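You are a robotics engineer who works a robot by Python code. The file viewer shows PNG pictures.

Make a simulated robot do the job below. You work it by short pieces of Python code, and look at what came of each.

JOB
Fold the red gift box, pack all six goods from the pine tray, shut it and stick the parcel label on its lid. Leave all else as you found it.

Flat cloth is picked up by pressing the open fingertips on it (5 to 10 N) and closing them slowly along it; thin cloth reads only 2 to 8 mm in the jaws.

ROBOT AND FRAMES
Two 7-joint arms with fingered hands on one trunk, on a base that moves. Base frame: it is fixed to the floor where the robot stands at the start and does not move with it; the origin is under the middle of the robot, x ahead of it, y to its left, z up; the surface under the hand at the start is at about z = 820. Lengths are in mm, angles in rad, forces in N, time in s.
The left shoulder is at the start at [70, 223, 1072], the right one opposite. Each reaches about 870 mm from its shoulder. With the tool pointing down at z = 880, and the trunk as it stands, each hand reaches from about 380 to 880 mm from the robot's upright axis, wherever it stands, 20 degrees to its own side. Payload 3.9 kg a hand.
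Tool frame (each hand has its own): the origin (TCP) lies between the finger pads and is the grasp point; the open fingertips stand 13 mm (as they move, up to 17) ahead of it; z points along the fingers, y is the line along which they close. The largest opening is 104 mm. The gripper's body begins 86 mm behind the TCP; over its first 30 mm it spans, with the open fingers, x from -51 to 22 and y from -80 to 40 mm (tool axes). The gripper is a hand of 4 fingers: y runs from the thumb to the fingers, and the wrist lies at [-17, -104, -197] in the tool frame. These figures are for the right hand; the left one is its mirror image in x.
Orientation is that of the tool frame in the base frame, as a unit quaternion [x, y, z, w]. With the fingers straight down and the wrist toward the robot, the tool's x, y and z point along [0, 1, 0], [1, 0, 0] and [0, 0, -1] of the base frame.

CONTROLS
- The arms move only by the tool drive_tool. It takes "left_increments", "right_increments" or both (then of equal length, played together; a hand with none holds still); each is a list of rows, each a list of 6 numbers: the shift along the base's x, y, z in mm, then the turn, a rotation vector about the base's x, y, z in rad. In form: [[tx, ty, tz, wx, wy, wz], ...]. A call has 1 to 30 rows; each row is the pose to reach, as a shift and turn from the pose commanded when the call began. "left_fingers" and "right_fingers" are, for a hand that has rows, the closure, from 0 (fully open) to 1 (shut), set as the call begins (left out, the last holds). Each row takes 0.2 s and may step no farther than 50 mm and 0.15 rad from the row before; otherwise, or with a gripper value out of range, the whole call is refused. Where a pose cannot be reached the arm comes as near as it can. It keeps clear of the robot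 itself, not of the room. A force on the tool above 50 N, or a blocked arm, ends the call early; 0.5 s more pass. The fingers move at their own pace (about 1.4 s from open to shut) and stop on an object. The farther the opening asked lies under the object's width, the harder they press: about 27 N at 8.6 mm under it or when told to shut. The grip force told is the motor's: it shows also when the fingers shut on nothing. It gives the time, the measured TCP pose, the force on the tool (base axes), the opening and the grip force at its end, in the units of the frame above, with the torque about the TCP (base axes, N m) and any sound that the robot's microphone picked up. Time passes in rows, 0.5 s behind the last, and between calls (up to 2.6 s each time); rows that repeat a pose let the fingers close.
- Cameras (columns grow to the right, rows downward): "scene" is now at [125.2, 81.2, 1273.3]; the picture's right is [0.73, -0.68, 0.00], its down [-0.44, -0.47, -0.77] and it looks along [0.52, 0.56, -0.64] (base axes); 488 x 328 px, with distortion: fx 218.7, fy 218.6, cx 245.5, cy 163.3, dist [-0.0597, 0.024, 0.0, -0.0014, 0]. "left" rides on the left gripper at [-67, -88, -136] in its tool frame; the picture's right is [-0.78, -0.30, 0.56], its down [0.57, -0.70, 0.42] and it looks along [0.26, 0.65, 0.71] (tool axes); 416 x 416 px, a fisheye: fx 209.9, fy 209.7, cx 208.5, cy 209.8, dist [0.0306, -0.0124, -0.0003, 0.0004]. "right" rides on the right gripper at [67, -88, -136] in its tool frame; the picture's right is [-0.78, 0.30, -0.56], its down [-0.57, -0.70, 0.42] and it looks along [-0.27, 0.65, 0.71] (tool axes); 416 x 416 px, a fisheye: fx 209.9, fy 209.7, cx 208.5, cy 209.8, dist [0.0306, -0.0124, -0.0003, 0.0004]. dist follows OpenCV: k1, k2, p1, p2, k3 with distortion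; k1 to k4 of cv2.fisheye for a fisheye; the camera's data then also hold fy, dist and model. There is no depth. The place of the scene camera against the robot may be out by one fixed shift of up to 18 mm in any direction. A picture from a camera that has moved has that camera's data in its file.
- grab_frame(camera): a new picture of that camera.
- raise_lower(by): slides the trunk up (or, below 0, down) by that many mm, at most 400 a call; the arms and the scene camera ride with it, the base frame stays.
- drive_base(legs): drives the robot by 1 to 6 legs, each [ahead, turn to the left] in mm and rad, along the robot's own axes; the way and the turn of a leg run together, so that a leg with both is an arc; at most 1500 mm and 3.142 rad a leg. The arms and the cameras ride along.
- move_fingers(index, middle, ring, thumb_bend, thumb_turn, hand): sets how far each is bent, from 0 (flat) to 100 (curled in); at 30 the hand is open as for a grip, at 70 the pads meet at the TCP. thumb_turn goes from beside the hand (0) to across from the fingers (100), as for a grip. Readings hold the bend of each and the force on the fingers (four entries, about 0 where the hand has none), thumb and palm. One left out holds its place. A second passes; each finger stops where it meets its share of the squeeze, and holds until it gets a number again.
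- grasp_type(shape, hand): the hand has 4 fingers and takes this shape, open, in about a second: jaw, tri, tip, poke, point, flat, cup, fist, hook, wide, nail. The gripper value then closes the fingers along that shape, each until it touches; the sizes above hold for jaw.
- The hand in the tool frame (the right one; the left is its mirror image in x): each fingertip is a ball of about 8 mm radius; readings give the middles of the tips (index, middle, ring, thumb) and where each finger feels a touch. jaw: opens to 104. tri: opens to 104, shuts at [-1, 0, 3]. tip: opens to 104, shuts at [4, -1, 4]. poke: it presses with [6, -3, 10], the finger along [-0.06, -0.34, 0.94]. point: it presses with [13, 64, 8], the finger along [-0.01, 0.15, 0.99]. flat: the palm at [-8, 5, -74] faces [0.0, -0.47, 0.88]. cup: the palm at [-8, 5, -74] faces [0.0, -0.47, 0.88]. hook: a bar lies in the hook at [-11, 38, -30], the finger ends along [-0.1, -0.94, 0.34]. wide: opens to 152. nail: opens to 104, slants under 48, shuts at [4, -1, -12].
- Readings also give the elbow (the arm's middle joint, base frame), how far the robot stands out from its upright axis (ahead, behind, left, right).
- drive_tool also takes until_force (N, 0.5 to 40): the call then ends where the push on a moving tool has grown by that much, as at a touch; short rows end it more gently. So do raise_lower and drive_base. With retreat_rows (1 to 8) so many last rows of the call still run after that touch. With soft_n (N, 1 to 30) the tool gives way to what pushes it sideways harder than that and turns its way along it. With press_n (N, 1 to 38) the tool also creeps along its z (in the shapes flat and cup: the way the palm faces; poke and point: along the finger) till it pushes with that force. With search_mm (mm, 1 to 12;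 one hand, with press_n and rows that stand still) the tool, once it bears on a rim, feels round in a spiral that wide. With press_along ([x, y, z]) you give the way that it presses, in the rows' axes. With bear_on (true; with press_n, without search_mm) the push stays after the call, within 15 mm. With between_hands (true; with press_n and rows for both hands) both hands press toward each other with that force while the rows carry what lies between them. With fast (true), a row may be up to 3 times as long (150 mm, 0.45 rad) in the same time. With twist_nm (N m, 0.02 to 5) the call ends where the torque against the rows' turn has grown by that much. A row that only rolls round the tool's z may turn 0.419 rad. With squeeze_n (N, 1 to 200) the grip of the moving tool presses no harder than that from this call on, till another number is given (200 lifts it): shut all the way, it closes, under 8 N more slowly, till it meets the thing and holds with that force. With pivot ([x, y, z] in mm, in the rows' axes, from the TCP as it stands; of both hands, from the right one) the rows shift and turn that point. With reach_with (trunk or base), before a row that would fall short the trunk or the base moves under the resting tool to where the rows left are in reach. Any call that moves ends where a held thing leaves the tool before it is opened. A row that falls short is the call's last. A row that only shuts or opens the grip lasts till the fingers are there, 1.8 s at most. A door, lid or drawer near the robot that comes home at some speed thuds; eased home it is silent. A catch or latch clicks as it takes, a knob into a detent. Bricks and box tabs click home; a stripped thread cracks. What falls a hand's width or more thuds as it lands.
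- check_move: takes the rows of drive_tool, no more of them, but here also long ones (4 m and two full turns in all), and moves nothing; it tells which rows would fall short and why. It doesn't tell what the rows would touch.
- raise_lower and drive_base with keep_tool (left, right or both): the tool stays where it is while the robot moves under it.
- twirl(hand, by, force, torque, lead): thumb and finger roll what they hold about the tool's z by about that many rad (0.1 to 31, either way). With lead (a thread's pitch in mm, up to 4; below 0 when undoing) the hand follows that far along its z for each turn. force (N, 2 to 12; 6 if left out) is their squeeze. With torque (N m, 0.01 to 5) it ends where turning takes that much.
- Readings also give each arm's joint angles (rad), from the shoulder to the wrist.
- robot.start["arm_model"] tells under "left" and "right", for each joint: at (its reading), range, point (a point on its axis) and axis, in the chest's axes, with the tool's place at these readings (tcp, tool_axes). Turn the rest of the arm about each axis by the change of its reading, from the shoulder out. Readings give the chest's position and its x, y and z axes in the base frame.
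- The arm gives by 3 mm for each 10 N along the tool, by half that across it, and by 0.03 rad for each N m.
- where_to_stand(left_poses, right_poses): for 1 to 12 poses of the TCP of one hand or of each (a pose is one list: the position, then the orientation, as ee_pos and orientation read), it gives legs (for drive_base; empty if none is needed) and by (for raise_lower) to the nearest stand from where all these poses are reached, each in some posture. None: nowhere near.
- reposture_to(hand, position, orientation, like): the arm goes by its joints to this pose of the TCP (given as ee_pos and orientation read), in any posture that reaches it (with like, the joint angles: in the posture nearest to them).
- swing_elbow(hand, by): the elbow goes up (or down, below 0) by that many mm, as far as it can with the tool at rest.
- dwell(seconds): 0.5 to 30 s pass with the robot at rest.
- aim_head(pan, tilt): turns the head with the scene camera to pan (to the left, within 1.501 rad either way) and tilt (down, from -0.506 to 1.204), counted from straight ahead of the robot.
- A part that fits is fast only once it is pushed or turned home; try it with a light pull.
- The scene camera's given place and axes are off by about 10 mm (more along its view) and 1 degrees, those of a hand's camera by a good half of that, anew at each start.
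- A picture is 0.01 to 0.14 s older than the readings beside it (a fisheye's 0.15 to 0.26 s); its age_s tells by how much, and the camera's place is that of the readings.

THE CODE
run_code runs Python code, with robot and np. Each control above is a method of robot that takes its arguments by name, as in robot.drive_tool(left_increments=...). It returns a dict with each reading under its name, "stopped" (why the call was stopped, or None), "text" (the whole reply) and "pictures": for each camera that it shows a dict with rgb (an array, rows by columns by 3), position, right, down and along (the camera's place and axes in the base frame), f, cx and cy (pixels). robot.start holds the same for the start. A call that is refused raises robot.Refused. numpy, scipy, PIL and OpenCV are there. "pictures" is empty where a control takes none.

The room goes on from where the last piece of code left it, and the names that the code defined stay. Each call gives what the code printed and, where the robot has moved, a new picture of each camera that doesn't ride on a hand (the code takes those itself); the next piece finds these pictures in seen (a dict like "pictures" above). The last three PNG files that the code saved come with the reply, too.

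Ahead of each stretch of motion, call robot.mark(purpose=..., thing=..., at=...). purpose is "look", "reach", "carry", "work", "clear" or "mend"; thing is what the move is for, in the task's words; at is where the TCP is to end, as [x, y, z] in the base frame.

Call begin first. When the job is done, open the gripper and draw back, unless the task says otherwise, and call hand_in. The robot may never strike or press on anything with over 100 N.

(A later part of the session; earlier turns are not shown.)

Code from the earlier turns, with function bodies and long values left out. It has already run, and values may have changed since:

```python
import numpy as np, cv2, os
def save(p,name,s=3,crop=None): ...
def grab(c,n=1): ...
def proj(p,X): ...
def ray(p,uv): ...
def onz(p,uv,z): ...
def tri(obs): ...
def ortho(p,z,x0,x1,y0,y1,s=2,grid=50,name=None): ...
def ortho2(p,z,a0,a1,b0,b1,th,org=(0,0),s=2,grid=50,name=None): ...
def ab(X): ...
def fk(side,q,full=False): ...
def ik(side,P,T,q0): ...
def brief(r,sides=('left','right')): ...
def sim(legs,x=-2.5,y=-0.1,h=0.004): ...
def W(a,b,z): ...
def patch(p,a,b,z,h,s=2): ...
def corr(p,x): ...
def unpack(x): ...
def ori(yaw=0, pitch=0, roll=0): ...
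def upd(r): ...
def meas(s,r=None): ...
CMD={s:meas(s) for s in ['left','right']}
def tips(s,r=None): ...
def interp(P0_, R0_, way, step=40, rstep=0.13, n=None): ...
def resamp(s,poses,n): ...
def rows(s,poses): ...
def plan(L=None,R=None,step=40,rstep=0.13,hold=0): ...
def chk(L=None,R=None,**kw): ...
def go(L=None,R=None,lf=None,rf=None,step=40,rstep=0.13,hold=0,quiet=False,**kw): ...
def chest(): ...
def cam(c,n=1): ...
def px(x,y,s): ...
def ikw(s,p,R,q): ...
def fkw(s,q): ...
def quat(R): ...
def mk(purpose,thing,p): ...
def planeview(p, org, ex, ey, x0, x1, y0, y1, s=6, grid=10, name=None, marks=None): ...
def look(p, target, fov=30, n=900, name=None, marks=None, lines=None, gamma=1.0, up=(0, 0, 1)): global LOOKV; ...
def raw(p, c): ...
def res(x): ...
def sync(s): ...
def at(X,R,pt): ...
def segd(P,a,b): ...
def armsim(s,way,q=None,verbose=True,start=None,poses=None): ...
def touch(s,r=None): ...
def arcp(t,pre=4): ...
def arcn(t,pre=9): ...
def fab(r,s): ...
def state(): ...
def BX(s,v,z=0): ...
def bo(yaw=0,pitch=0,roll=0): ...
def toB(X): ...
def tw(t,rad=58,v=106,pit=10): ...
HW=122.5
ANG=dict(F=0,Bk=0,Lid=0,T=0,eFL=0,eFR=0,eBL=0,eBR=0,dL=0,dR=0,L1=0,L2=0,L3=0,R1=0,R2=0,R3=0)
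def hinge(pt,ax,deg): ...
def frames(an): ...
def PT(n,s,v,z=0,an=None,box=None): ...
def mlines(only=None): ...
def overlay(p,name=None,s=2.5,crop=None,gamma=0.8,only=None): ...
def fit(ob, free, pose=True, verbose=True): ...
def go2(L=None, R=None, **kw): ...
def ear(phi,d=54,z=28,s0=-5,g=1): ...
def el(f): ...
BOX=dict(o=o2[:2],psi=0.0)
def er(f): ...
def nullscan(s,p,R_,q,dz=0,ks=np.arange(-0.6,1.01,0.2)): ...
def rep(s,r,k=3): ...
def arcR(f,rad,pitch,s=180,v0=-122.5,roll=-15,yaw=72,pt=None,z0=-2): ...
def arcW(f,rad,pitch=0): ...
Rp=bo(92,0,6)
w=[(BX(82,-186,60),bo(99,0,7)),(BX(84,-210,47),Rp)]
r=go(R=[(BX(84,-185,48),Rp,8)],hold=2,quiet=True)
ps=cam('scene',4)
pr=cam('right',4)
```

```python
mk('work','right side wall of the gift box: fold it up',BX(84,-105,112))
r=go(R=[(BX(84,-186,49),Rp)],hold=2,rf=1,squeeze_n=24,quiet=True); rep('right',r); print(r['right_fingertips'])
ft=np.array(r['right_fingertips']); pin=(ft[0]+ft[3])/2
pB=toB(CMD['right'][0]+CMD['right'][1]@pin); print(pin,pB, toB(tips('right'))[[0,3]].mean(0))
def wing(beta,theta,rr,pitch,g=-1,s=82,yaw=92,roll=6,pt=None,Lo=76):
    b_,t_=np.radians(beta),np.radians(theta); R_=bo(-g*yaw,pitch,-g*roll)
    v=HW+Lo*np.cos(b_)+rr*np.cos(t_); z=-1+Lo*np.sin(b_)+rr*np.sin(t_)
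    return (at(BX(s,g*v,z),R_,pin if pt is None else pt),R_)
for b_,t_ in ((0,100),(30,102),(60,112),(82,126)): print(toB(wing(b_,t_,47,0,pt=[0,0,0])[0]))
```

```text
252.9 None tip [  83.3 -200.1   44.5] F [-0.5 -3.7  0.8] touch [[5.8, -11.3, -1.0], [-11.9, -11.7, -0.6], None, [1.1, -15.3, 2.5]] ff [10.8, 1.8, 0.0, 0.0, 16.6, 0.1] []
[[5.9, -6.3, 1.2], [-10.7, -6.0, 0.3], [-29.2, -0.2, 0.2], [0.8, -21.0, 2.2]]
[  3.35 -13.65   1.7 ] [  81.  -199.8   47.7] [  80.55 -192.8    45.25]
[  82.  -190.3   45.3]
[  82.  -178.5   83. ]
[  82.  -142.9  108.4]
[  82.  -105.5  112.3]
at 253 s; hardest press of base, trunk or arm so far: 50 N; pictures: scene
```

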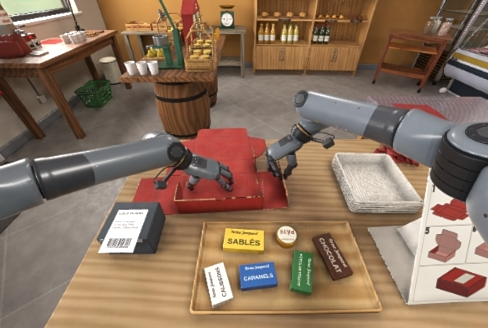

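```python
sync('right')
way=[wing(b_,t_,47,pt_) for b_,t_,pt_ in ((6,100,0),(14,100,-1),(23,101,-2),(33,103,-4),(43,105,-6),(53,109,-9),(63,114,-13),(72,120,-17),(80,126,-20))]
armsim('right',way)
r=go2(R=way[:4],quiet=True); rep('right',r); rep('left',r)
ANG['R1']=33; ANG['R2']=35; ANG['R3']=35
pr=cam('right',2); overlay(pr,'r.png',4,crop=(80,120,300,340))
if r['right_gripper_width']<8 and r['right_finger forces'][4]>3 and abs(fab(r,'right')).max()<12:
    r=go2(R=way[4:],quiet=True); rep('right',r); rep('left',r)
    ANG['R1']=80; ANG['R2']=23; ANG['R3']=23
ps=cam('scene',4); pr=cam('right',4); overlay(pr,'r2.png',2.4); overlay(ps,'s.png',6,crop=(200,110,350,230))
```

```text
[688.  94. 877.] e0 el[ 415. -117. 1167.] wr[ 734.   -7. 1071.] card93 [ 1.47  0.7  -1.5   1.    2.39 -1.21 -1.24]
[688. 100. 898.] e0 el[ 415. -115. 1182.] wr[ 733.    6. 1095.] card109 [ 1.52  0.71 -1.52  1.03  2.37 -1.22 -1.18]
[687. 118. 919.] e0 el[ 417. -102. 1198.] wr[ 731.   38. 1122.] card133 [ 1.59  0.68 -1.55  1.06  2.34 -1.23 -1.09]
[685. 146. 930.] e0 el[ 423.  -70. 1212.] wr[ 727.   91. 1143.] card164 [ 1.66  0.59 -1.6   1.04  2.28 -1.24 -0.98]
[684. 175. 931.] e0 el[ 426.  -28. 1214.] wr[ 724.  147. 1149.] card192 [ 1.71  0.45 -1.64  0.96  2.22 -1.28 -0.89]
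256.1 None tip [  83.6 -184.3   85.4] F [-2.  -2.2  1. ] touch [[6.3, -11.1, -1.4], [-11.3, -11.7, -0.2], None, [0.0, -14.9, 3.3]] ff [11.3, 2.1, 0.0, 0.1, 15.6, 0.0] []
256.1 None tip [88.1 94.1  8.8] F [-0.3  2.5 27. ] touch [[-14.1, 61.6, 8.2], None, None, [-3.4, -69.0, 7.7]] ff [10.2, 0.1, 0.1, 0.1, 17.6, 0.1] []
258.2 None tip [  84.3 -113.4  116.2] F [-0.3 -0.8 -0.2] touch [[5.9, -11.0, -1.3], [-11.6, -12.1, 0.5], None, [-0.1, -14.3, 2.5]] ff [12.5, 2.2, 0.1, 0.0, 15.7, 0.0] []
258.2 None tip [88.2 93.7  8.7] F [-1.1  3.4 27.5] touch [[-14.1, 60.7, 7.4], None, None, [-3.5, -68.8, 6.5]] ff [10.7, 0.0, 0.0, 0.0, 17.4, 0.0] []
at 259 s; hardest press of base, trunk or arm so far: 50 N; pictures: scene, r.png, r2.png, s.png
```

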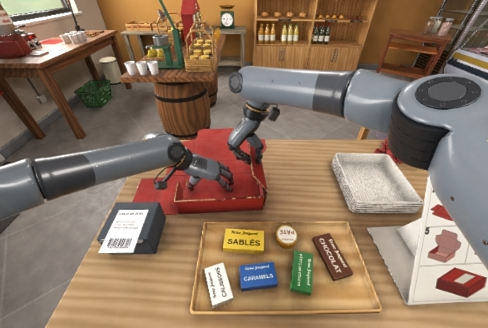

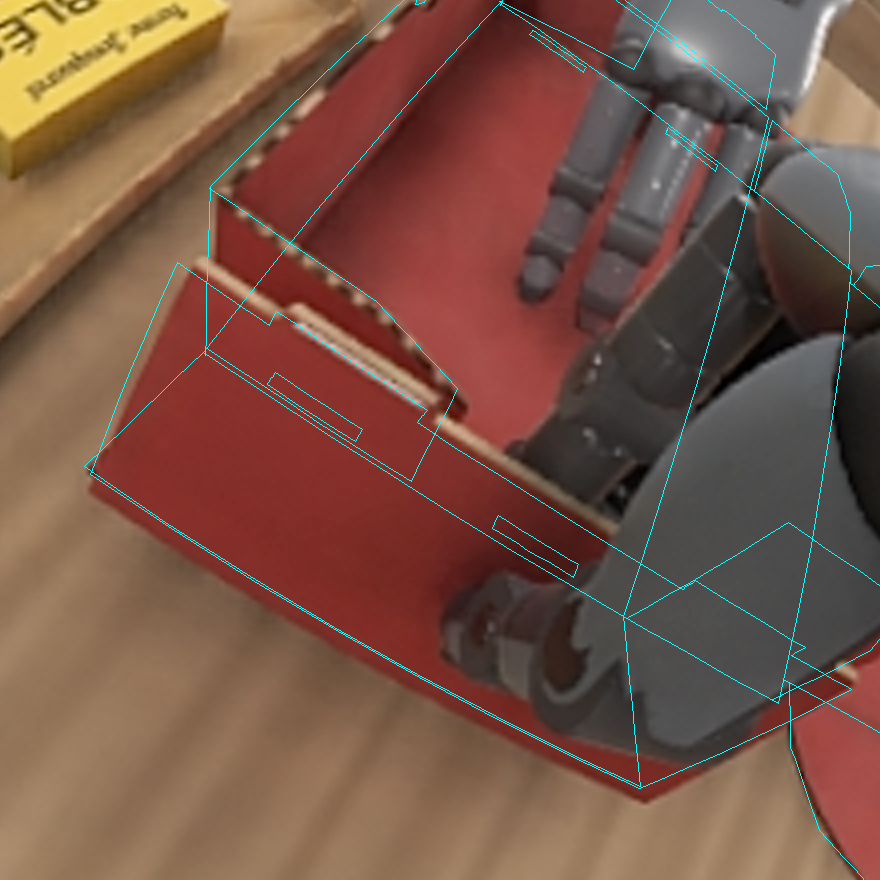

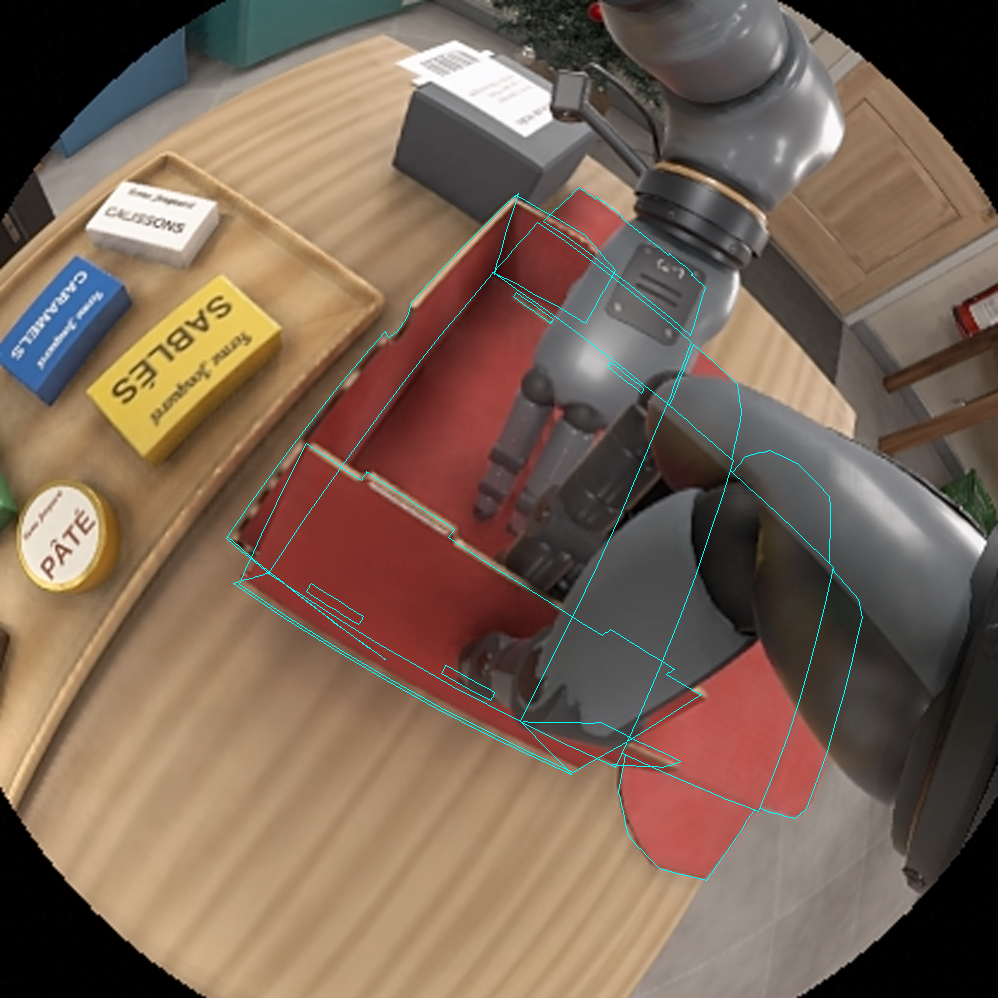

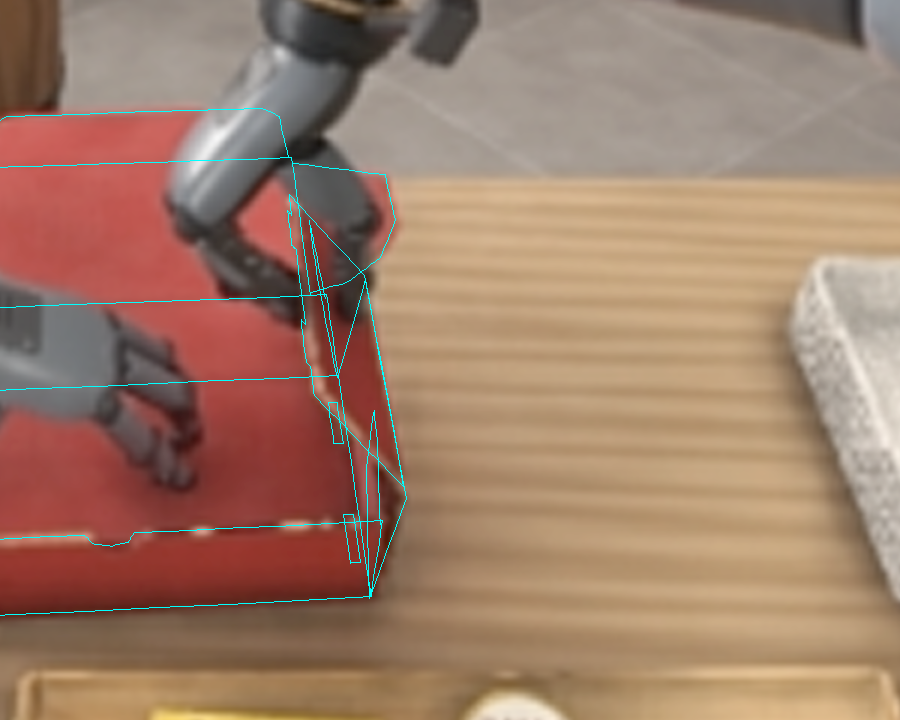

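```python
THL=np.array([-0.6,-30,-12.5]); RnL=bo(-72,-3,15)
mk('reach','back-left ear of the gift box',at(BX(183,209,40),RnL,THL))
r=go(L=[(CMD['left'][0]+[0,0,34],CMD['left'][1],17)],quiet=True); sync('left'); rep('left',r)
wl=[(BX(135,70,62),bo(-84,0,14)),(BX(180,150,62),bo(-76,-2,15))]
armsim('left',wl+[(at(BX(183,209,16),RnL,THL),RnL)])
r=go(L=wl,quiet=True); rep('left',r)
r=upd(robot.grasp_type(shape='nail',hand='left'))
Rhr=bo(90,2.1,-12)
mk('reach','base of the gift box (hold down) and its back-left ear',BX(85,-22,22))
r=go(R=[(CMD['right'][0]+[0,-14,4],CMD['right'][1],4)],rf=0.0,squeeze_n=200,quiet=True); rep('right',r); print(r['right_gripper_width'])
ps=cam('scene',2); pr=cam('right',2); overlay(pr,'r2.png',2.4); overlay(ps,'s.png',6,crop=(200,110,350,230))
```

```text
259.5 None tip [85.1 94.7 20.2] F [-0.3  0.   0.6] touch None ff [0.1, 0.1, 0.0, 0.1, 0.0, 0.1] []
[702. 324. 865.] e0 el[ 364.  602. 1138.] wr[ 660.  428. 1058.] card604 [ 1.18  1.04 -1.26  1.59  1.85 -0.77 -0.93]
[725. 342. 884.] e0 el[ 369.  597. 1145.] wr[ 678.  441. 1079.] card621 [ 1.22  1.03 -1.25  1.51  1.86 -0.82 -0.92]
[746. 383. 884.] e0 el[ 368.  599. 1146.] wr[ 691.  474. 1081.] card657 [ 1.21  1.04 -1.24  1.42  1.87 -0.84 -0.95]
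[766. 424. 884.] e0 el[ 369.  597. 1145.] wr[ 705.  508. 1082.] card660 [ 1.21  1.03 -1.23  1.3   1.88 -0.86 -0.99]
[773. 441. 855.] e0 el[ 373.  590. 1131.] wr[ 709.  520. 1053.] card660 [ 1.18  0.99 -1.23  1.22  1.88 -0.83 -1.03]
[780. 457. 825.] e0 el[ 377.  581. 1117.] wr[ 714.  533. 1024.] card660 [ 1.15  0.93 -1.23  1.11  1.88 -0.81 -1.08]
261.2 None tip [166.4 206.2  65.1] F [ 0.3  0.5 -0.2] touch None ff [0.0, 0.1, 0.0, 0.0, 0.0, 0.0] []
264.1 None tip [  85.3 -166.   133.1] F [-0.4  0.3 -0.2] touch None ff [0.0, 0.0, 0.0, 0.1, 0.1, 0.1] []
96.3
at 264 s; hardest press of base, trunk or arm so far: 50 N; pictures: scene, r2.png, s.png
```

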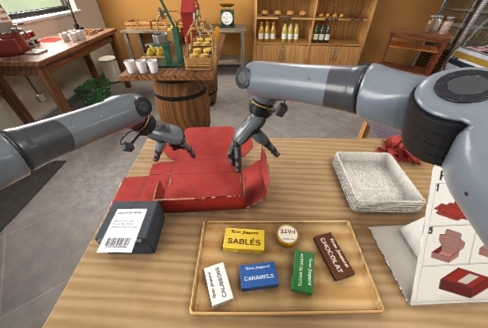

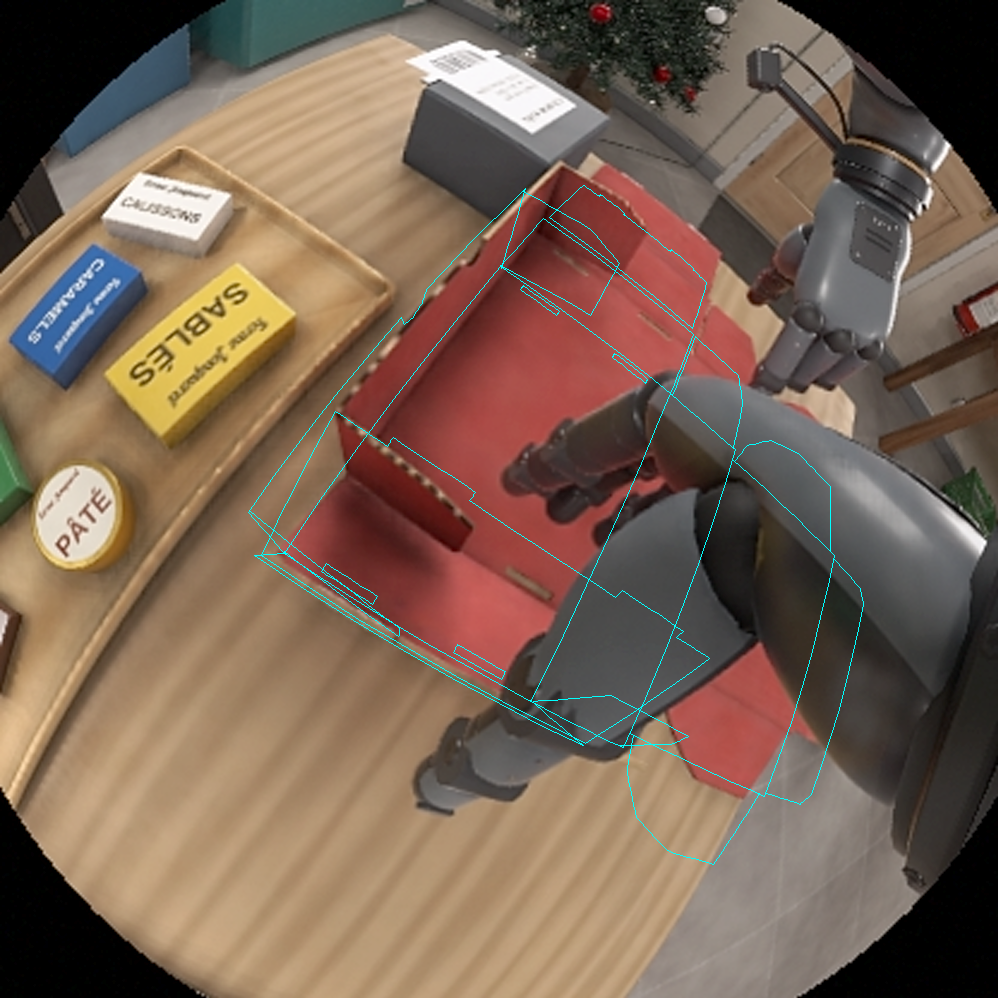

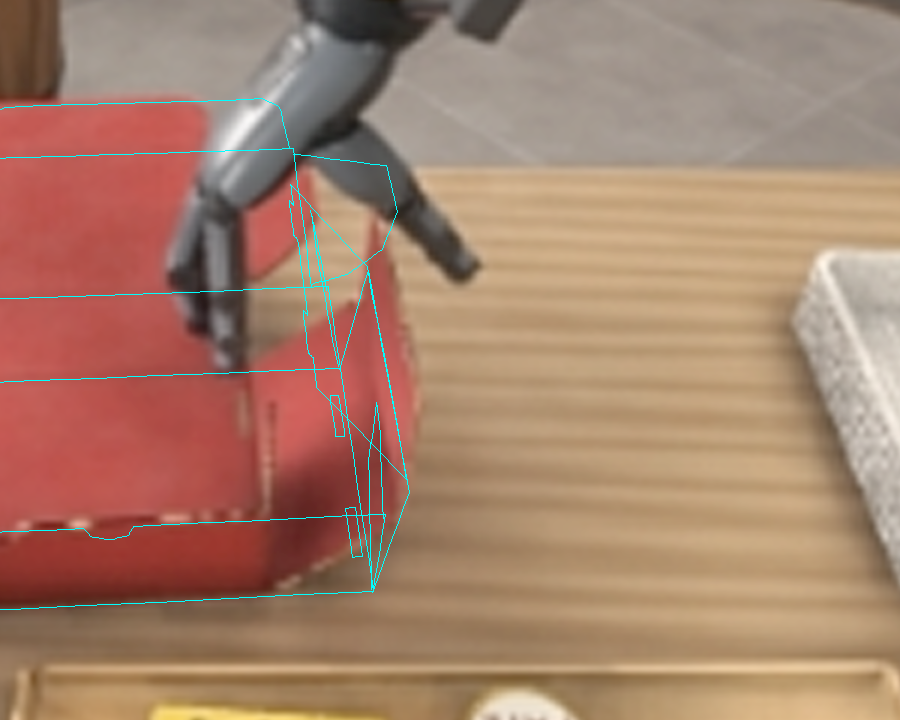

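```python
ps=cam('scene',4); pr=cam('right',4); pl=cam('left',4)
BOX['o']=np.array([598.,310.]); BOX['psi']=1.5; ANG.update(R1=35,R2=25,R3=25)
overlay(pr,'r2.png',2.4); overlay(ps,'s.png',5.5,crop=(90,110,290,230)); overlay(pl,'l.png',2.4)
```

```text
at 267 s; hardest press of base, trunk or arm so far: 50 N; pictures: r2.png, s.png, l.png
```

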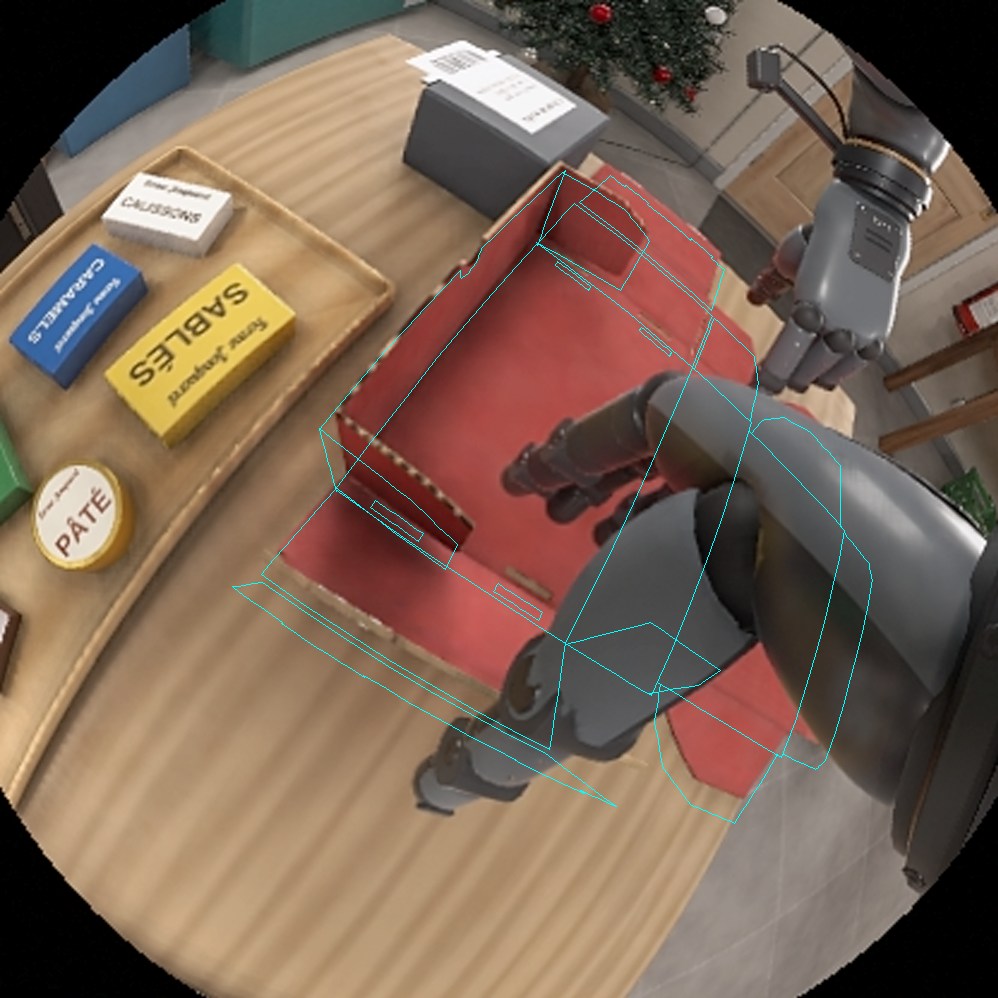

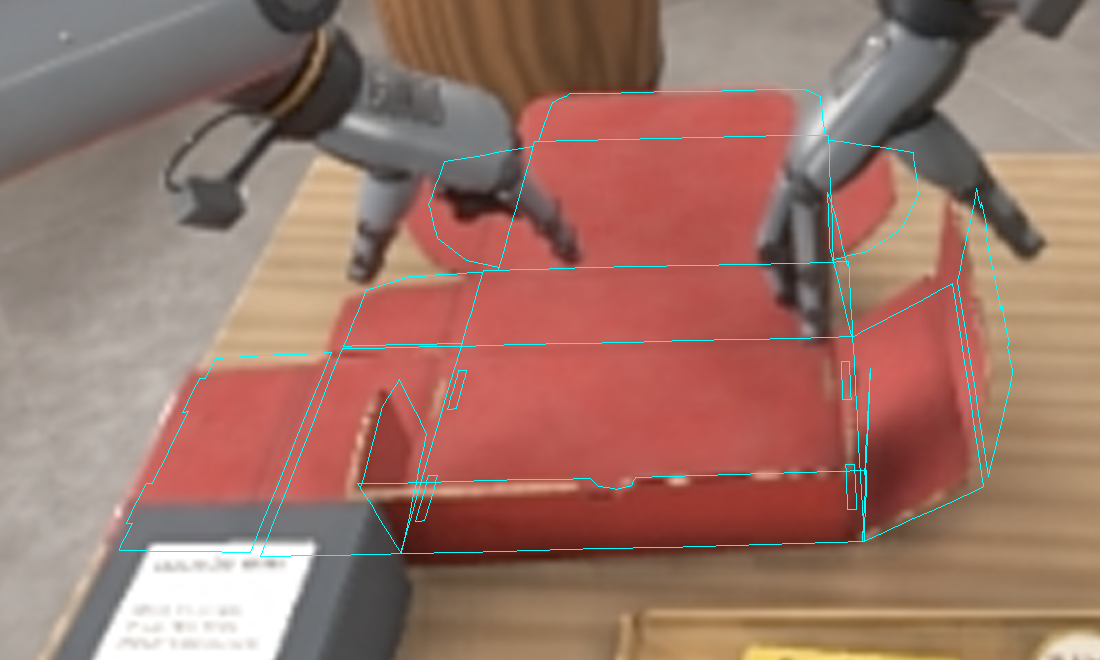

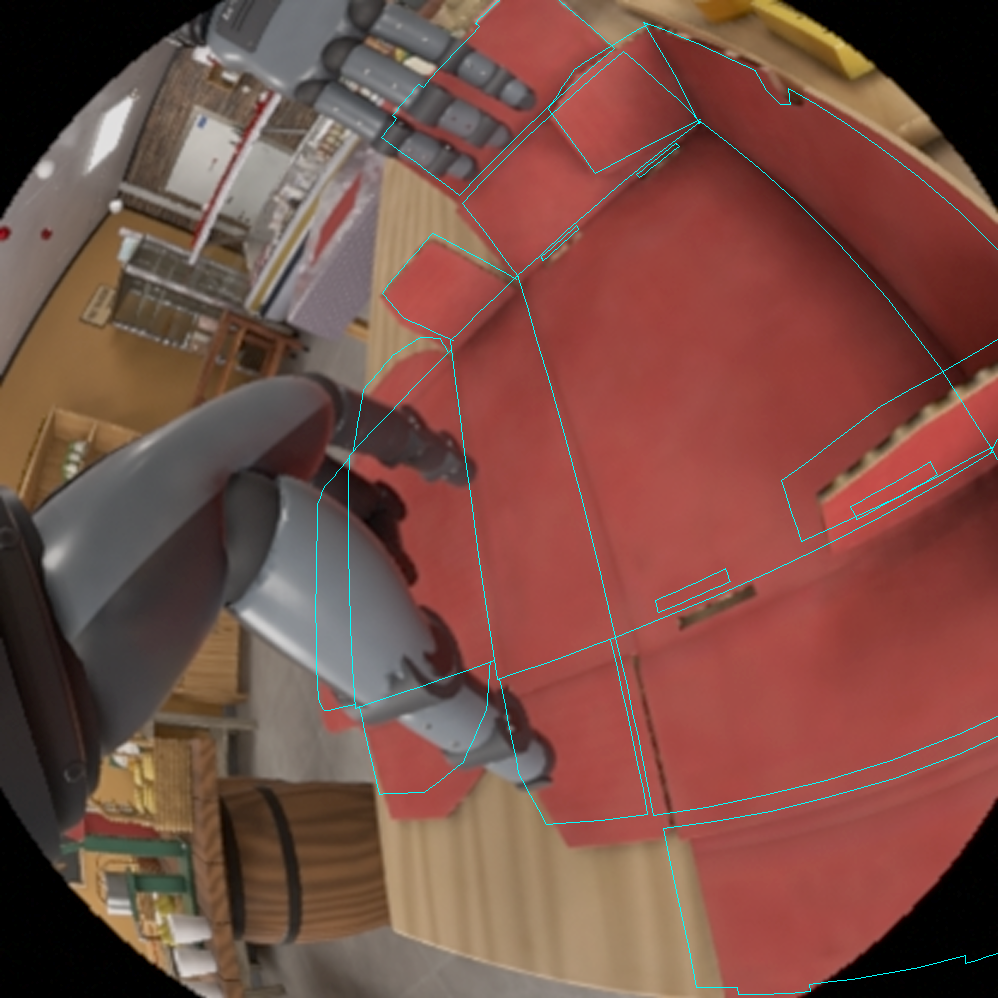

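```python
def sc(x,y,s,crop): return np.array([crop[0]+(x+0.5)/s-0.5,crop[1]+(y+0.5)/s-0.5])
ob=[(pl,px(716,608,2.4),'base',121,117),(pl,px(637,655,2.4),'base',160,122.5),(pl,px(672,826,2.4),'base',160,197),(pl,px(568,847,2.4),'eBL',214.5,196.5),
(pr,px(529,582,2.4),'base',121,-117),(pr,px(654,324,2.4),'base',121,117),(pr,px(570,264,2.4),'base',38,117),(pr,px(340,412,2.4),'F',-73,-122.5),(pr,px(562,165,2.4),'F',-73,122.5),(pl,px(461,208,2.4),'R1',158.5,-197),(pr,px(281,553,2.4),'R1',0,-197),
(ps,sc(950,200,5.5,(90,110)),'R3',152.5,-274.5),(pl,px(382,135,2.4),'R3',152.5,-274.5)]
fit(ob,['F','R1','R2'])
ANG['eFL']=88
overlay(pr,'r2.png',2.4); overlay(ps,'s.png',5.5,crop=(90,110,290,230)); overlay(pl,'l.png',2.4)
print([np.round(ab(onz(ps,sc(x,y,5.5,(90,110)),819.5))) for x,y in ((318,155),(190,372),(45,655))])
```

```text
[592.7 317.6   2.7] {'F': np.float64(83.7), 'R1': np.float64(38.2), 'R2': np.float64(19.9)} [-0.6  0.5 -1.5  1.1  1.4  5.4 -0.8  0.5 -2.4  1.2 -0.7  1.7 -0.1  0.1
 -2.5  2.5  1.7 -0.7 -0.  -0.3 -4.2 -0.4  1.4 -2.6 -1.9  1.5]
[array([967., 596., 820.]), array([734., 602., 820.]), array([535., 596., 820.])]
at 267 s; hardest press of base, trunk or arm so far: 50 N; pictures: r2.png, s.png, l.png
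```

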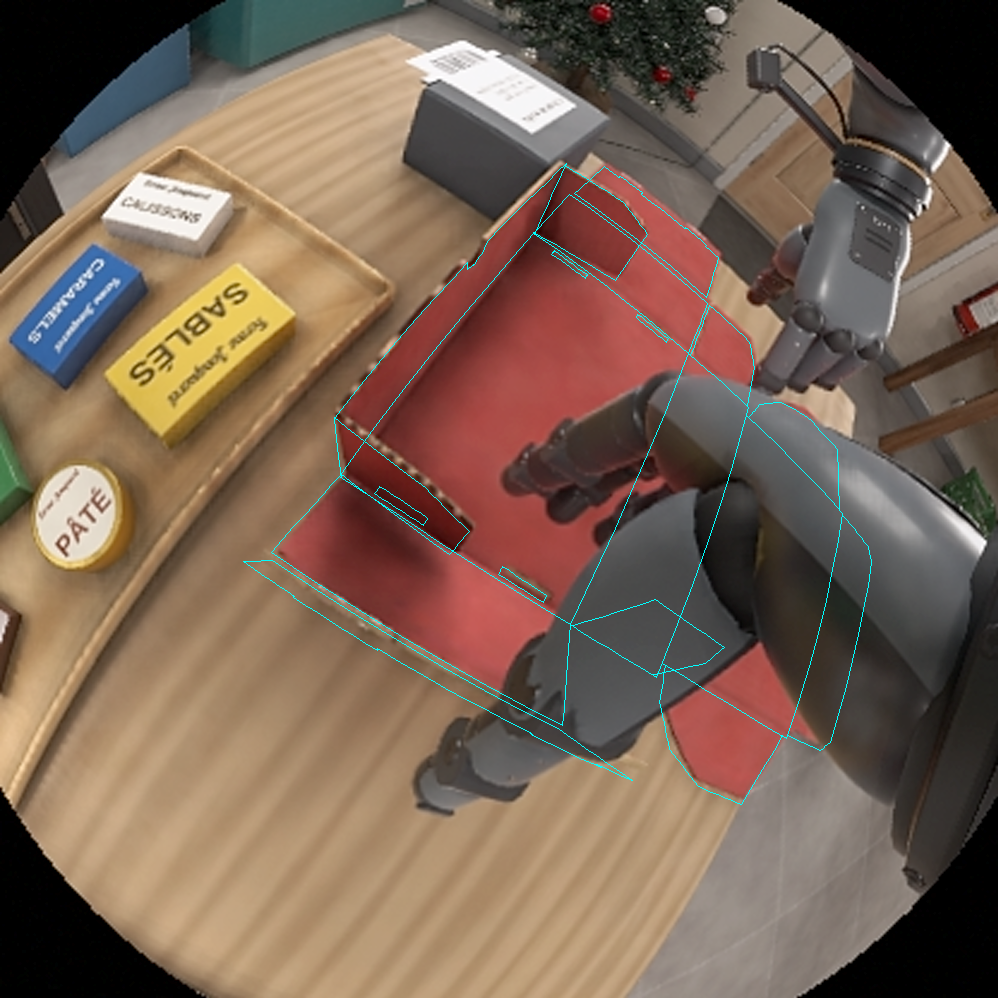

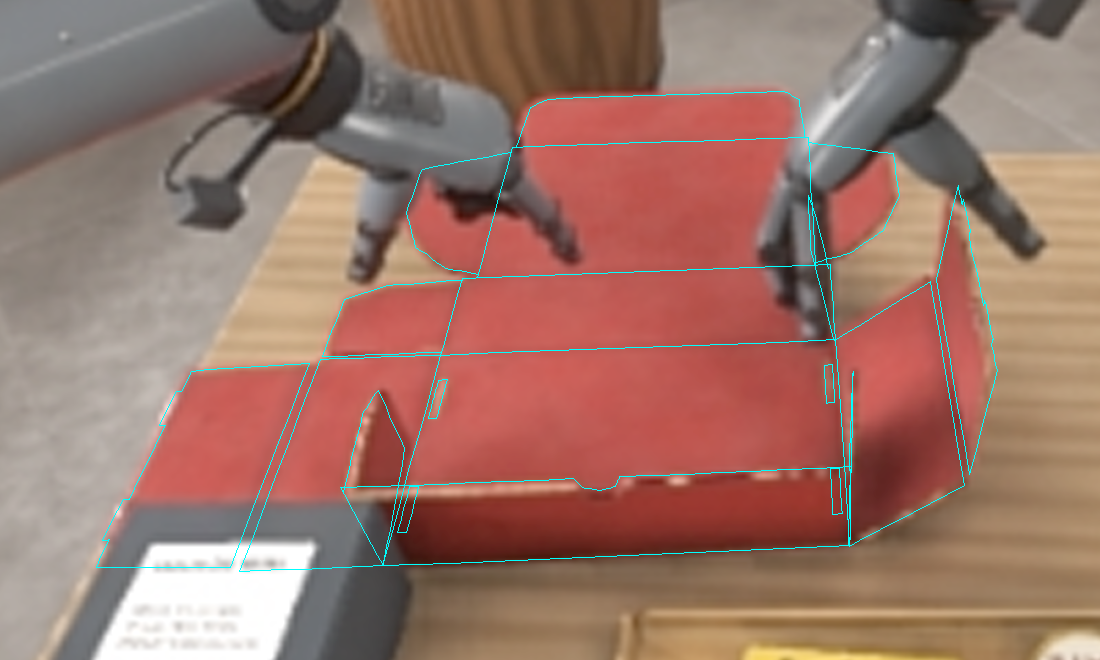

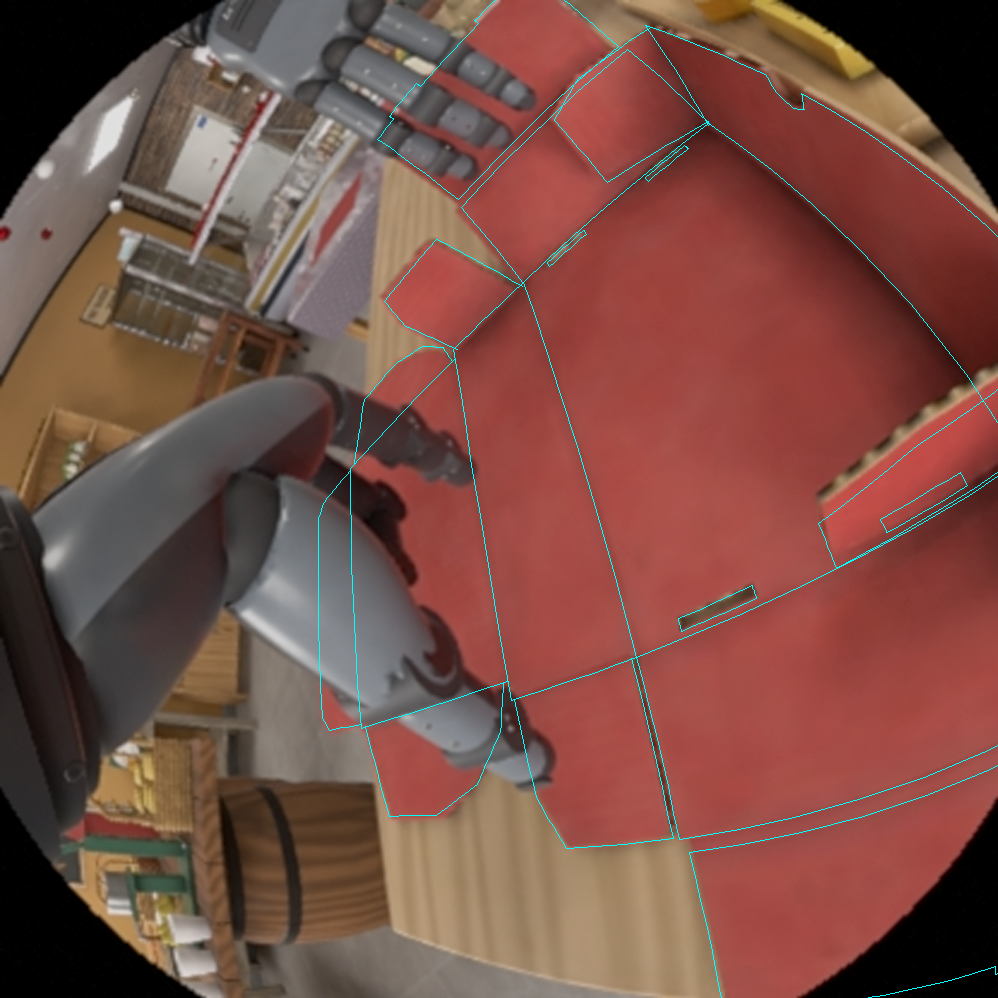

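```python
ANG.update(F=81,R1=39,R2=22,R3=22,eFL=92)
sync('right'); sync('left')
Rhr=bo(90,2.1,-12); RnL=bo(-72,-3,15)
print(toB(CMD['right'][0]),toB(CMD['left'][0]))
mk('reach','base of the gift box (hold down) and its back-left ear',BX(85,-22,22))
wr=[(CMD['right'][0]+[0,12,32],bo(91,-16,2)),(BX(84,-70,140),bo(90,-6,-6)),(BX(85,-24,95),Rhr),(BX(85,-22,22),Rhr)]
wl=[(at(BX(183,205,55),RnL,THL),RnL),(at(BX(183,209,36),RnL,THL),RnL)]
armsim('right',wr); armsim('left',wl)
r=go(L=wl,R=wr,lf=0.6,quiet=True); rep('right',r); rep('left',r)
r=upd(robot.move_fingers(index=100,hand='left')); print(r['left_fingertips']); THL=np.array(r['left_fingertips'][3])
mk('work','base of the gift box: hold it down',BX(85,-22,12))
r=go(R=[(BX(85,-22,14),Rhr,8)],hold=4,press_n=30,press_along=[0,0,-1],bear_on=True,quiet=True); rep('right',r); print(toB(tips('right')))
ps=cam('scene',4); pr=cam('right',4); pl=cam('left',4)
overlay(pr,'r2.png',2.4); overlay(ps,'s.png',5.5,crop=(90,110,290,230)); overlay(pl,'l.png',2.4)
```

```text
[  82.5 -160.6  113. ] [178.9  96.7  64.2]
[683. 173. 968.] e0 el[ 421.  -65. 1240.] wr[ 709.  128. 1185.] card192 [ 1.78  0.61 -1.63  1.16  2.25 -1.2  -0.86]
[681. 212. 965.] e0 el[ 421.  -64. 1239.] wr[ 695.  148. 1178.] card192 [ 1.78  0.61 -1.61  1.23  2.24 -1.06 -0.83]
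[680. 252. 962.] e0 el[ 422.  -61. 1237.] wr[ 680.  168. 1170.] card192 [ 1.77  0.6  -1.6   1.29  2.22 -0.92 -0.8 ]
[679. 275. 940.] e0 el[ 425.  -61. 1225.] wr[ 670.  176. 1140.] card181 [ 1.73  0.58 -1.62  1.33  2.18 -0.78 -0.8 ]
[679. 298. 918.] e0 el[ 427.  -59. 1211.] wr[ 660.  185. 1109.] card171 [ 1.69  0.56 -1.63  1.36  2.15 -0.64 -0.8 ]
[679. 299. 881.] e0 el[ 430.  -53. 1192.] wr[ 660.  186. 1073.] card159 [ 1.64  0.52 -1.65  1.33  2.13 -0.59 -0.83]
[679. 300. 844.] e0 el[ 432.  -46. 1170.] wr[ 660.  187. 1036.] card149 [ 1.58  0.48 -1.67  1.28  2.11 -0.56 -0.86]
[773. 464. 875.] e0 el[ 367.  598. 1137.] wr[ 710.  543. 1074.] card659 [ 1.2   1.03 -1.21  1.2   1.92 -0.89 -1.07]
[780. 505. 864.] e0 el[ 368.  595. 1130.] wr[ 714.  581. 1063.] card659 [ 1.18  1.01 -1.19  1.07  1.95 -0.93 -1.17]
[780. 509. 845.] e0 el[ 370.  592. 1121.] wr[ 714.  585. 1044.] card659 [ 1.16  0.99 -1.18  1.03  1.96 -0.91 -1.21]
269.0 None tip [ 84.8 -79.8  19.1] F [-0.2  0.1  0.3] touch None ff [0.0, 0.0, 0.0, 0.0, 0.1, 0.0] []
269.0 None tip [181.5 210.9  34.9] F [-0.2  0.5  0. ] touch None ff [0.0, 0.0, 0.0, 0.0, 0.0, 0.0] []
[[-7.0, -2.3, -29.6], [11.1, -4.0, -46.2], [30.2, -7.4, -54.0], [-1.1, -30.0, -12.8]]
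271.9 None tip [ 87.9 -79.4   5.9] F [-1.2 -0.7 21. ] touch [[14.0, 59.3, 8.0], None, None, [1.4, -64.3, 6.2]] ff [10.7, 0.1, 0.1, 0.0, 17.2, 0.0] []
[[ 76.1  39.5   5.1]
 [ 98.5  40.3   9.7]
 [121.   40.4  18.8]
 [ 87.9 -79.4   5.9]]
at 272 s; hardest press of base, trunk or arm so far: 50 N; pictures: scene, r2.png, s.png, l.png
```

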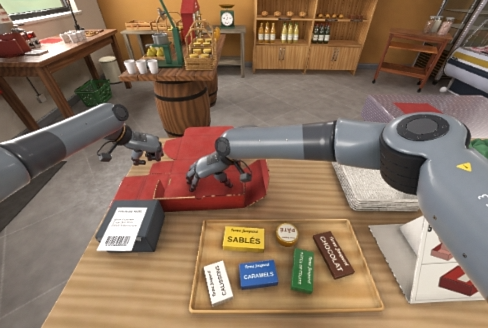

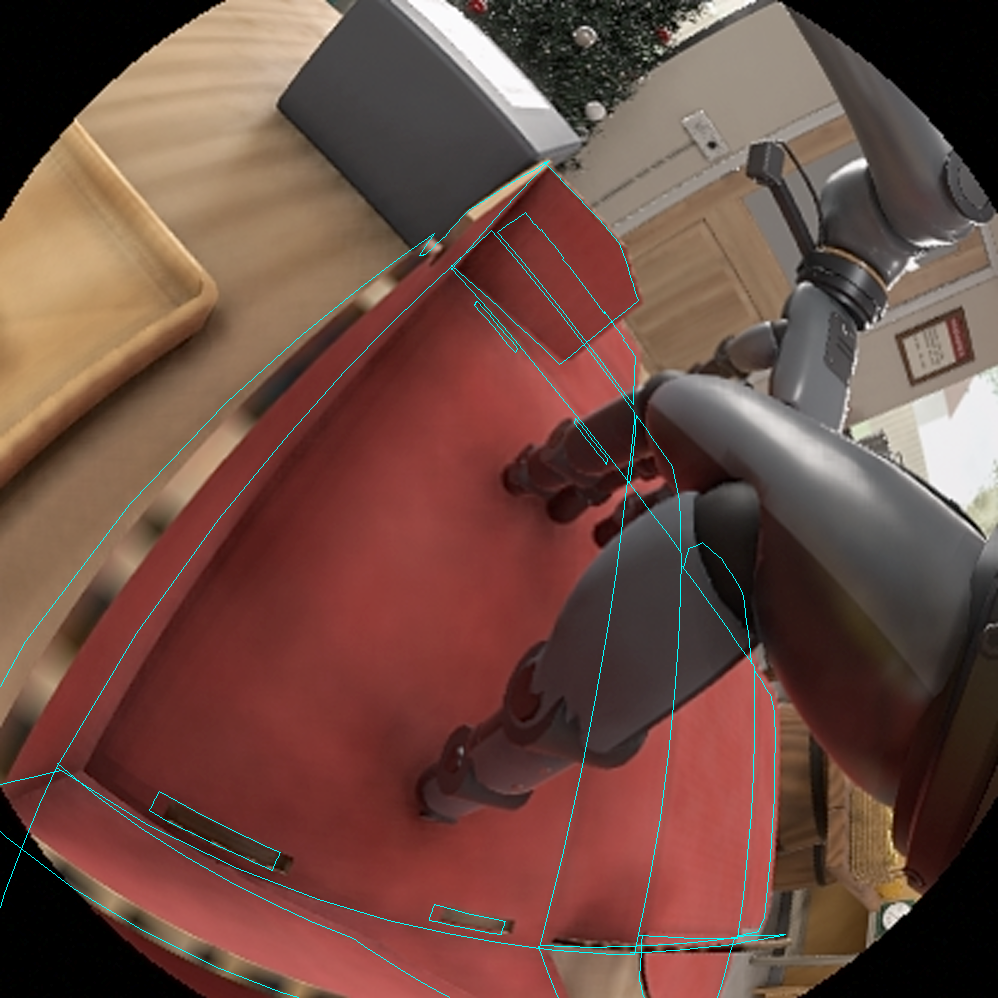

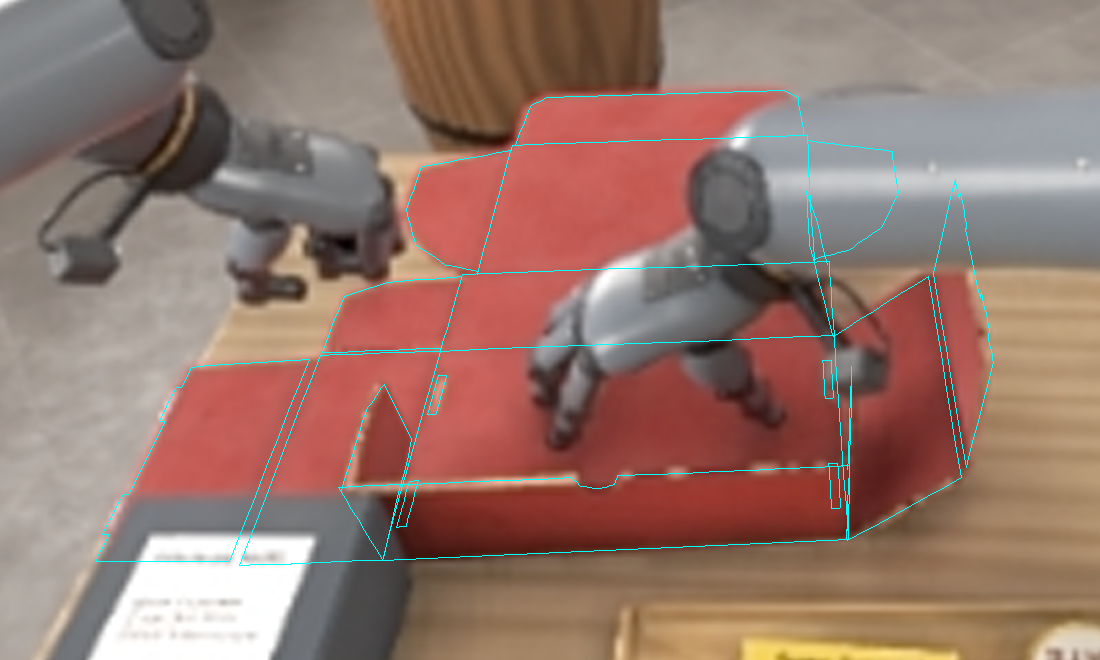

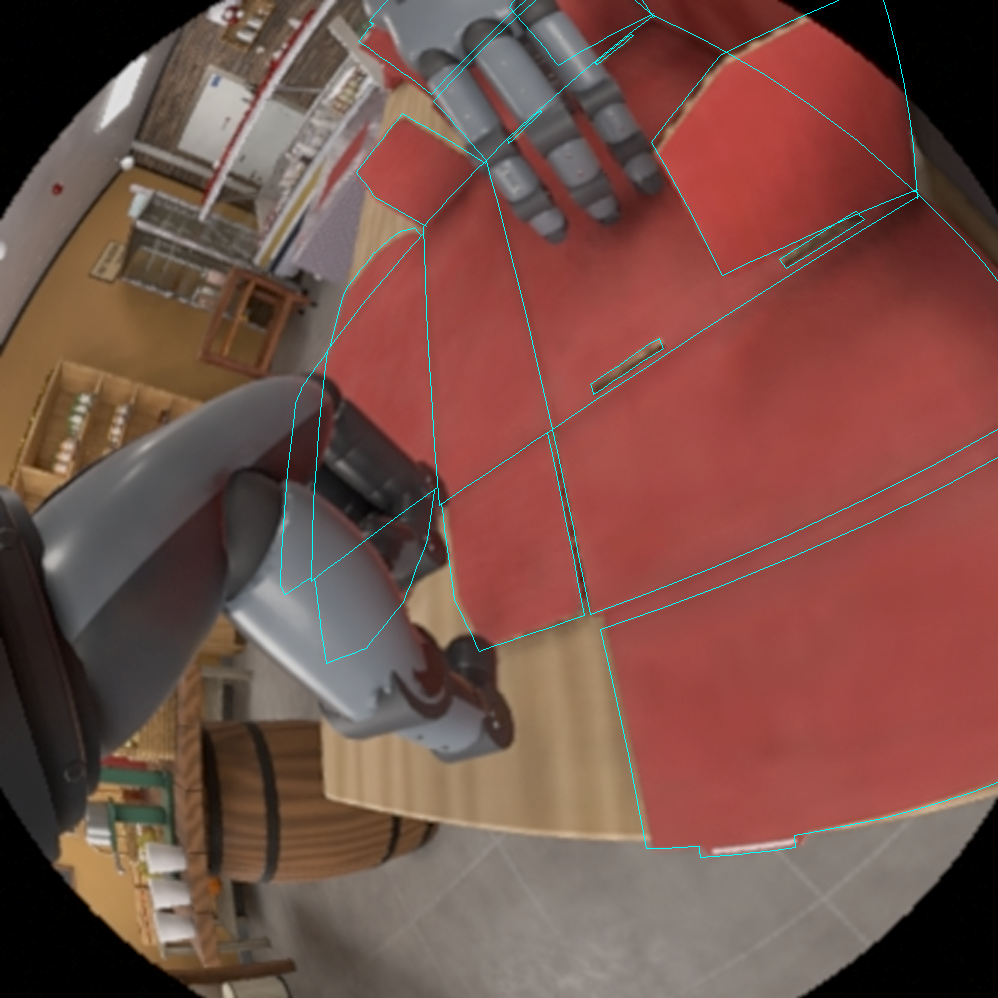

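```python
eV=BX(0,1,0)-BX(0,0,0); eS=BX(1,0,0)-BX(0,0,0)
mk('reach','back-left ear of the gift box',at(BX(183,205,6),RnL,THL))
sync('left')
r=go(L=[(at(BX(183,207,17),RnL,THL),RnL,20)],quiet=True); rep('left',r)
r=go(L=[(CMD['left'][0]+[0,0,-(toB(tips('left')[3])[2]-2)],RnL,3)],until_force=2,quiet=True); rep('left',r); print(r['left_fingertips'])
v=toB(tips('left')[3])[1]
mk('work','back-left ear of the gift box: fold it',at(BX(183,65,20),RnL,THL))
r=go(L=[(CMD['left'][0]+(195.5+5-7-v)*eV,RnL,3)],hold=2,press_n=2.5,press_along=[0,0,-1],quiet=True); rep('left',r); print(r['left_fingertips'][3]); rep('right',r)
pl=cam('left',4); overlay(pl,'l.png',5,crop=(120,200,280,340))
```

```text
273.6 None tip [187.5 206.8  14.7] F [-0.5 -0.4 -1.6] touch None ff [0.0, 0.0, 0.0, 0.1, 0.0, 0.0] []
275.2 stopped in row 5 (left hand): the force  tip [188.7 207.1   7.8] F [0.7 0.1 0.2] touch [None, None, None, [-6.8, -24.2, -3.8]] ff [0.0, 0.1, 0.0, 0.0, 0.4, 0.1] []
[[-8.3, -4.9, -56.1], [11.1, -4.0, -46.2], [30.2, -7.4, -54.0], [-1.1, -30.0, -12.8]]
277.1 None tip [189.1 200.8   8.4] F [-0.9  8.3  3.8] touch [None, None, None, [-4.1, -28.1, -3.2]] ff [0.0, 0.0, 0.1, 0.0, 11.2, 0.1] []
[0.8, -32.4, -12.6]
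277.1 None tip [ 87.5 -80.4   6.9] F [-0.7 -3.2 29.2] touch [[14.1, 60.1, 6.9], [-6.6, 62.8, 12.4], None, [3.0, -66.3, 6.7]] ff [6.0, 4.0, 0.0, 0.0, 19.5, 0.1] []
at 277 s; hardest press of base, trunk or arm so far: 50 N; pictures: scene, l.png
```

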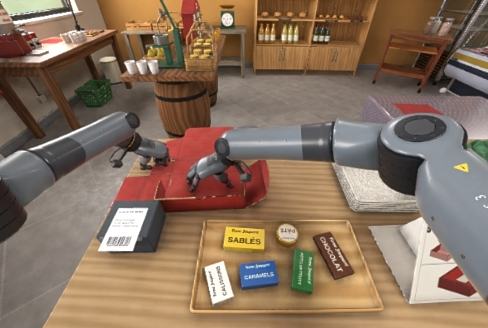

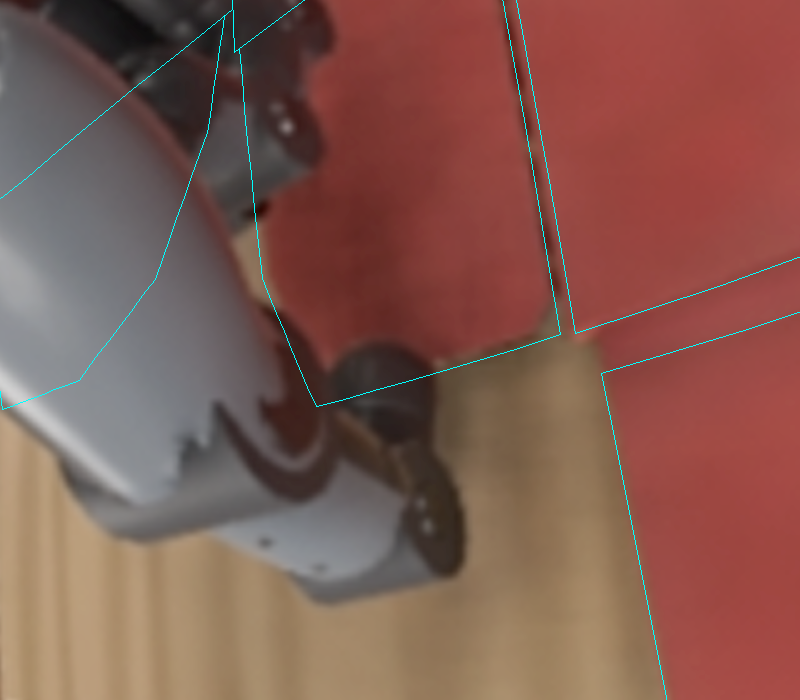

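```python
p,R_=CMD['left']; ctl=R_.T@(BX(187,196,-2)-p); print(ctl)
def arcL(f,rad,pitch,s=187,v0=122.5,roll=15,yaw=-72,pt=None,z0=-2):
    R_=bo(yaw,pitch,roll); f=np.radians(f)
    return (at(BX(s,v0+rad*np.cos(f),z0+rad*np.sin(f)),R_,ctl if pt is None else pt),R_)
way=[arcL(1,72.8,-3),arcL(3,72.3,-3),arcL(6,72,-2),arcL(10,72,-1),arcL(16,72,0)]
r=go2(L=way,quiet=True); rep('left',r)
if r['left_finger forces'][4]>4:
    way=[arcL(f,72,0) for f in (23,31,40,50,60,70,80,90,100,110,118)]
    r=go2(L=way,quiet=True); rep('left',r); ANG['eBL']=122
pl=cam('left',2); overlay(pl,'l.png',4,crop=(100,140,320,360))
```

```text
[ -5.35316374 -27.85547442  -3.9661527 ]
278.6 None tip [188.7 198.5  25.9] F [-0.6  8.7  0.6] touch [None, None, None, [-3.9, -28.9, -2.1]] ff [0.0, 0.1, 0.0, 0.1, 8.9, 0.0] []
281.3 None tip [186.8  87.   70.5] F [-0.1  0.7  0.7] touch [None, None, None, [-6.1, -24.9, -4.0]] ff [0.0, 0.0, 0.0, 0.1, 0.5, 0.1] []
at 281 s; hardest press of base, trunk or arm so far: 50 N; pictures: scene, l.png
```

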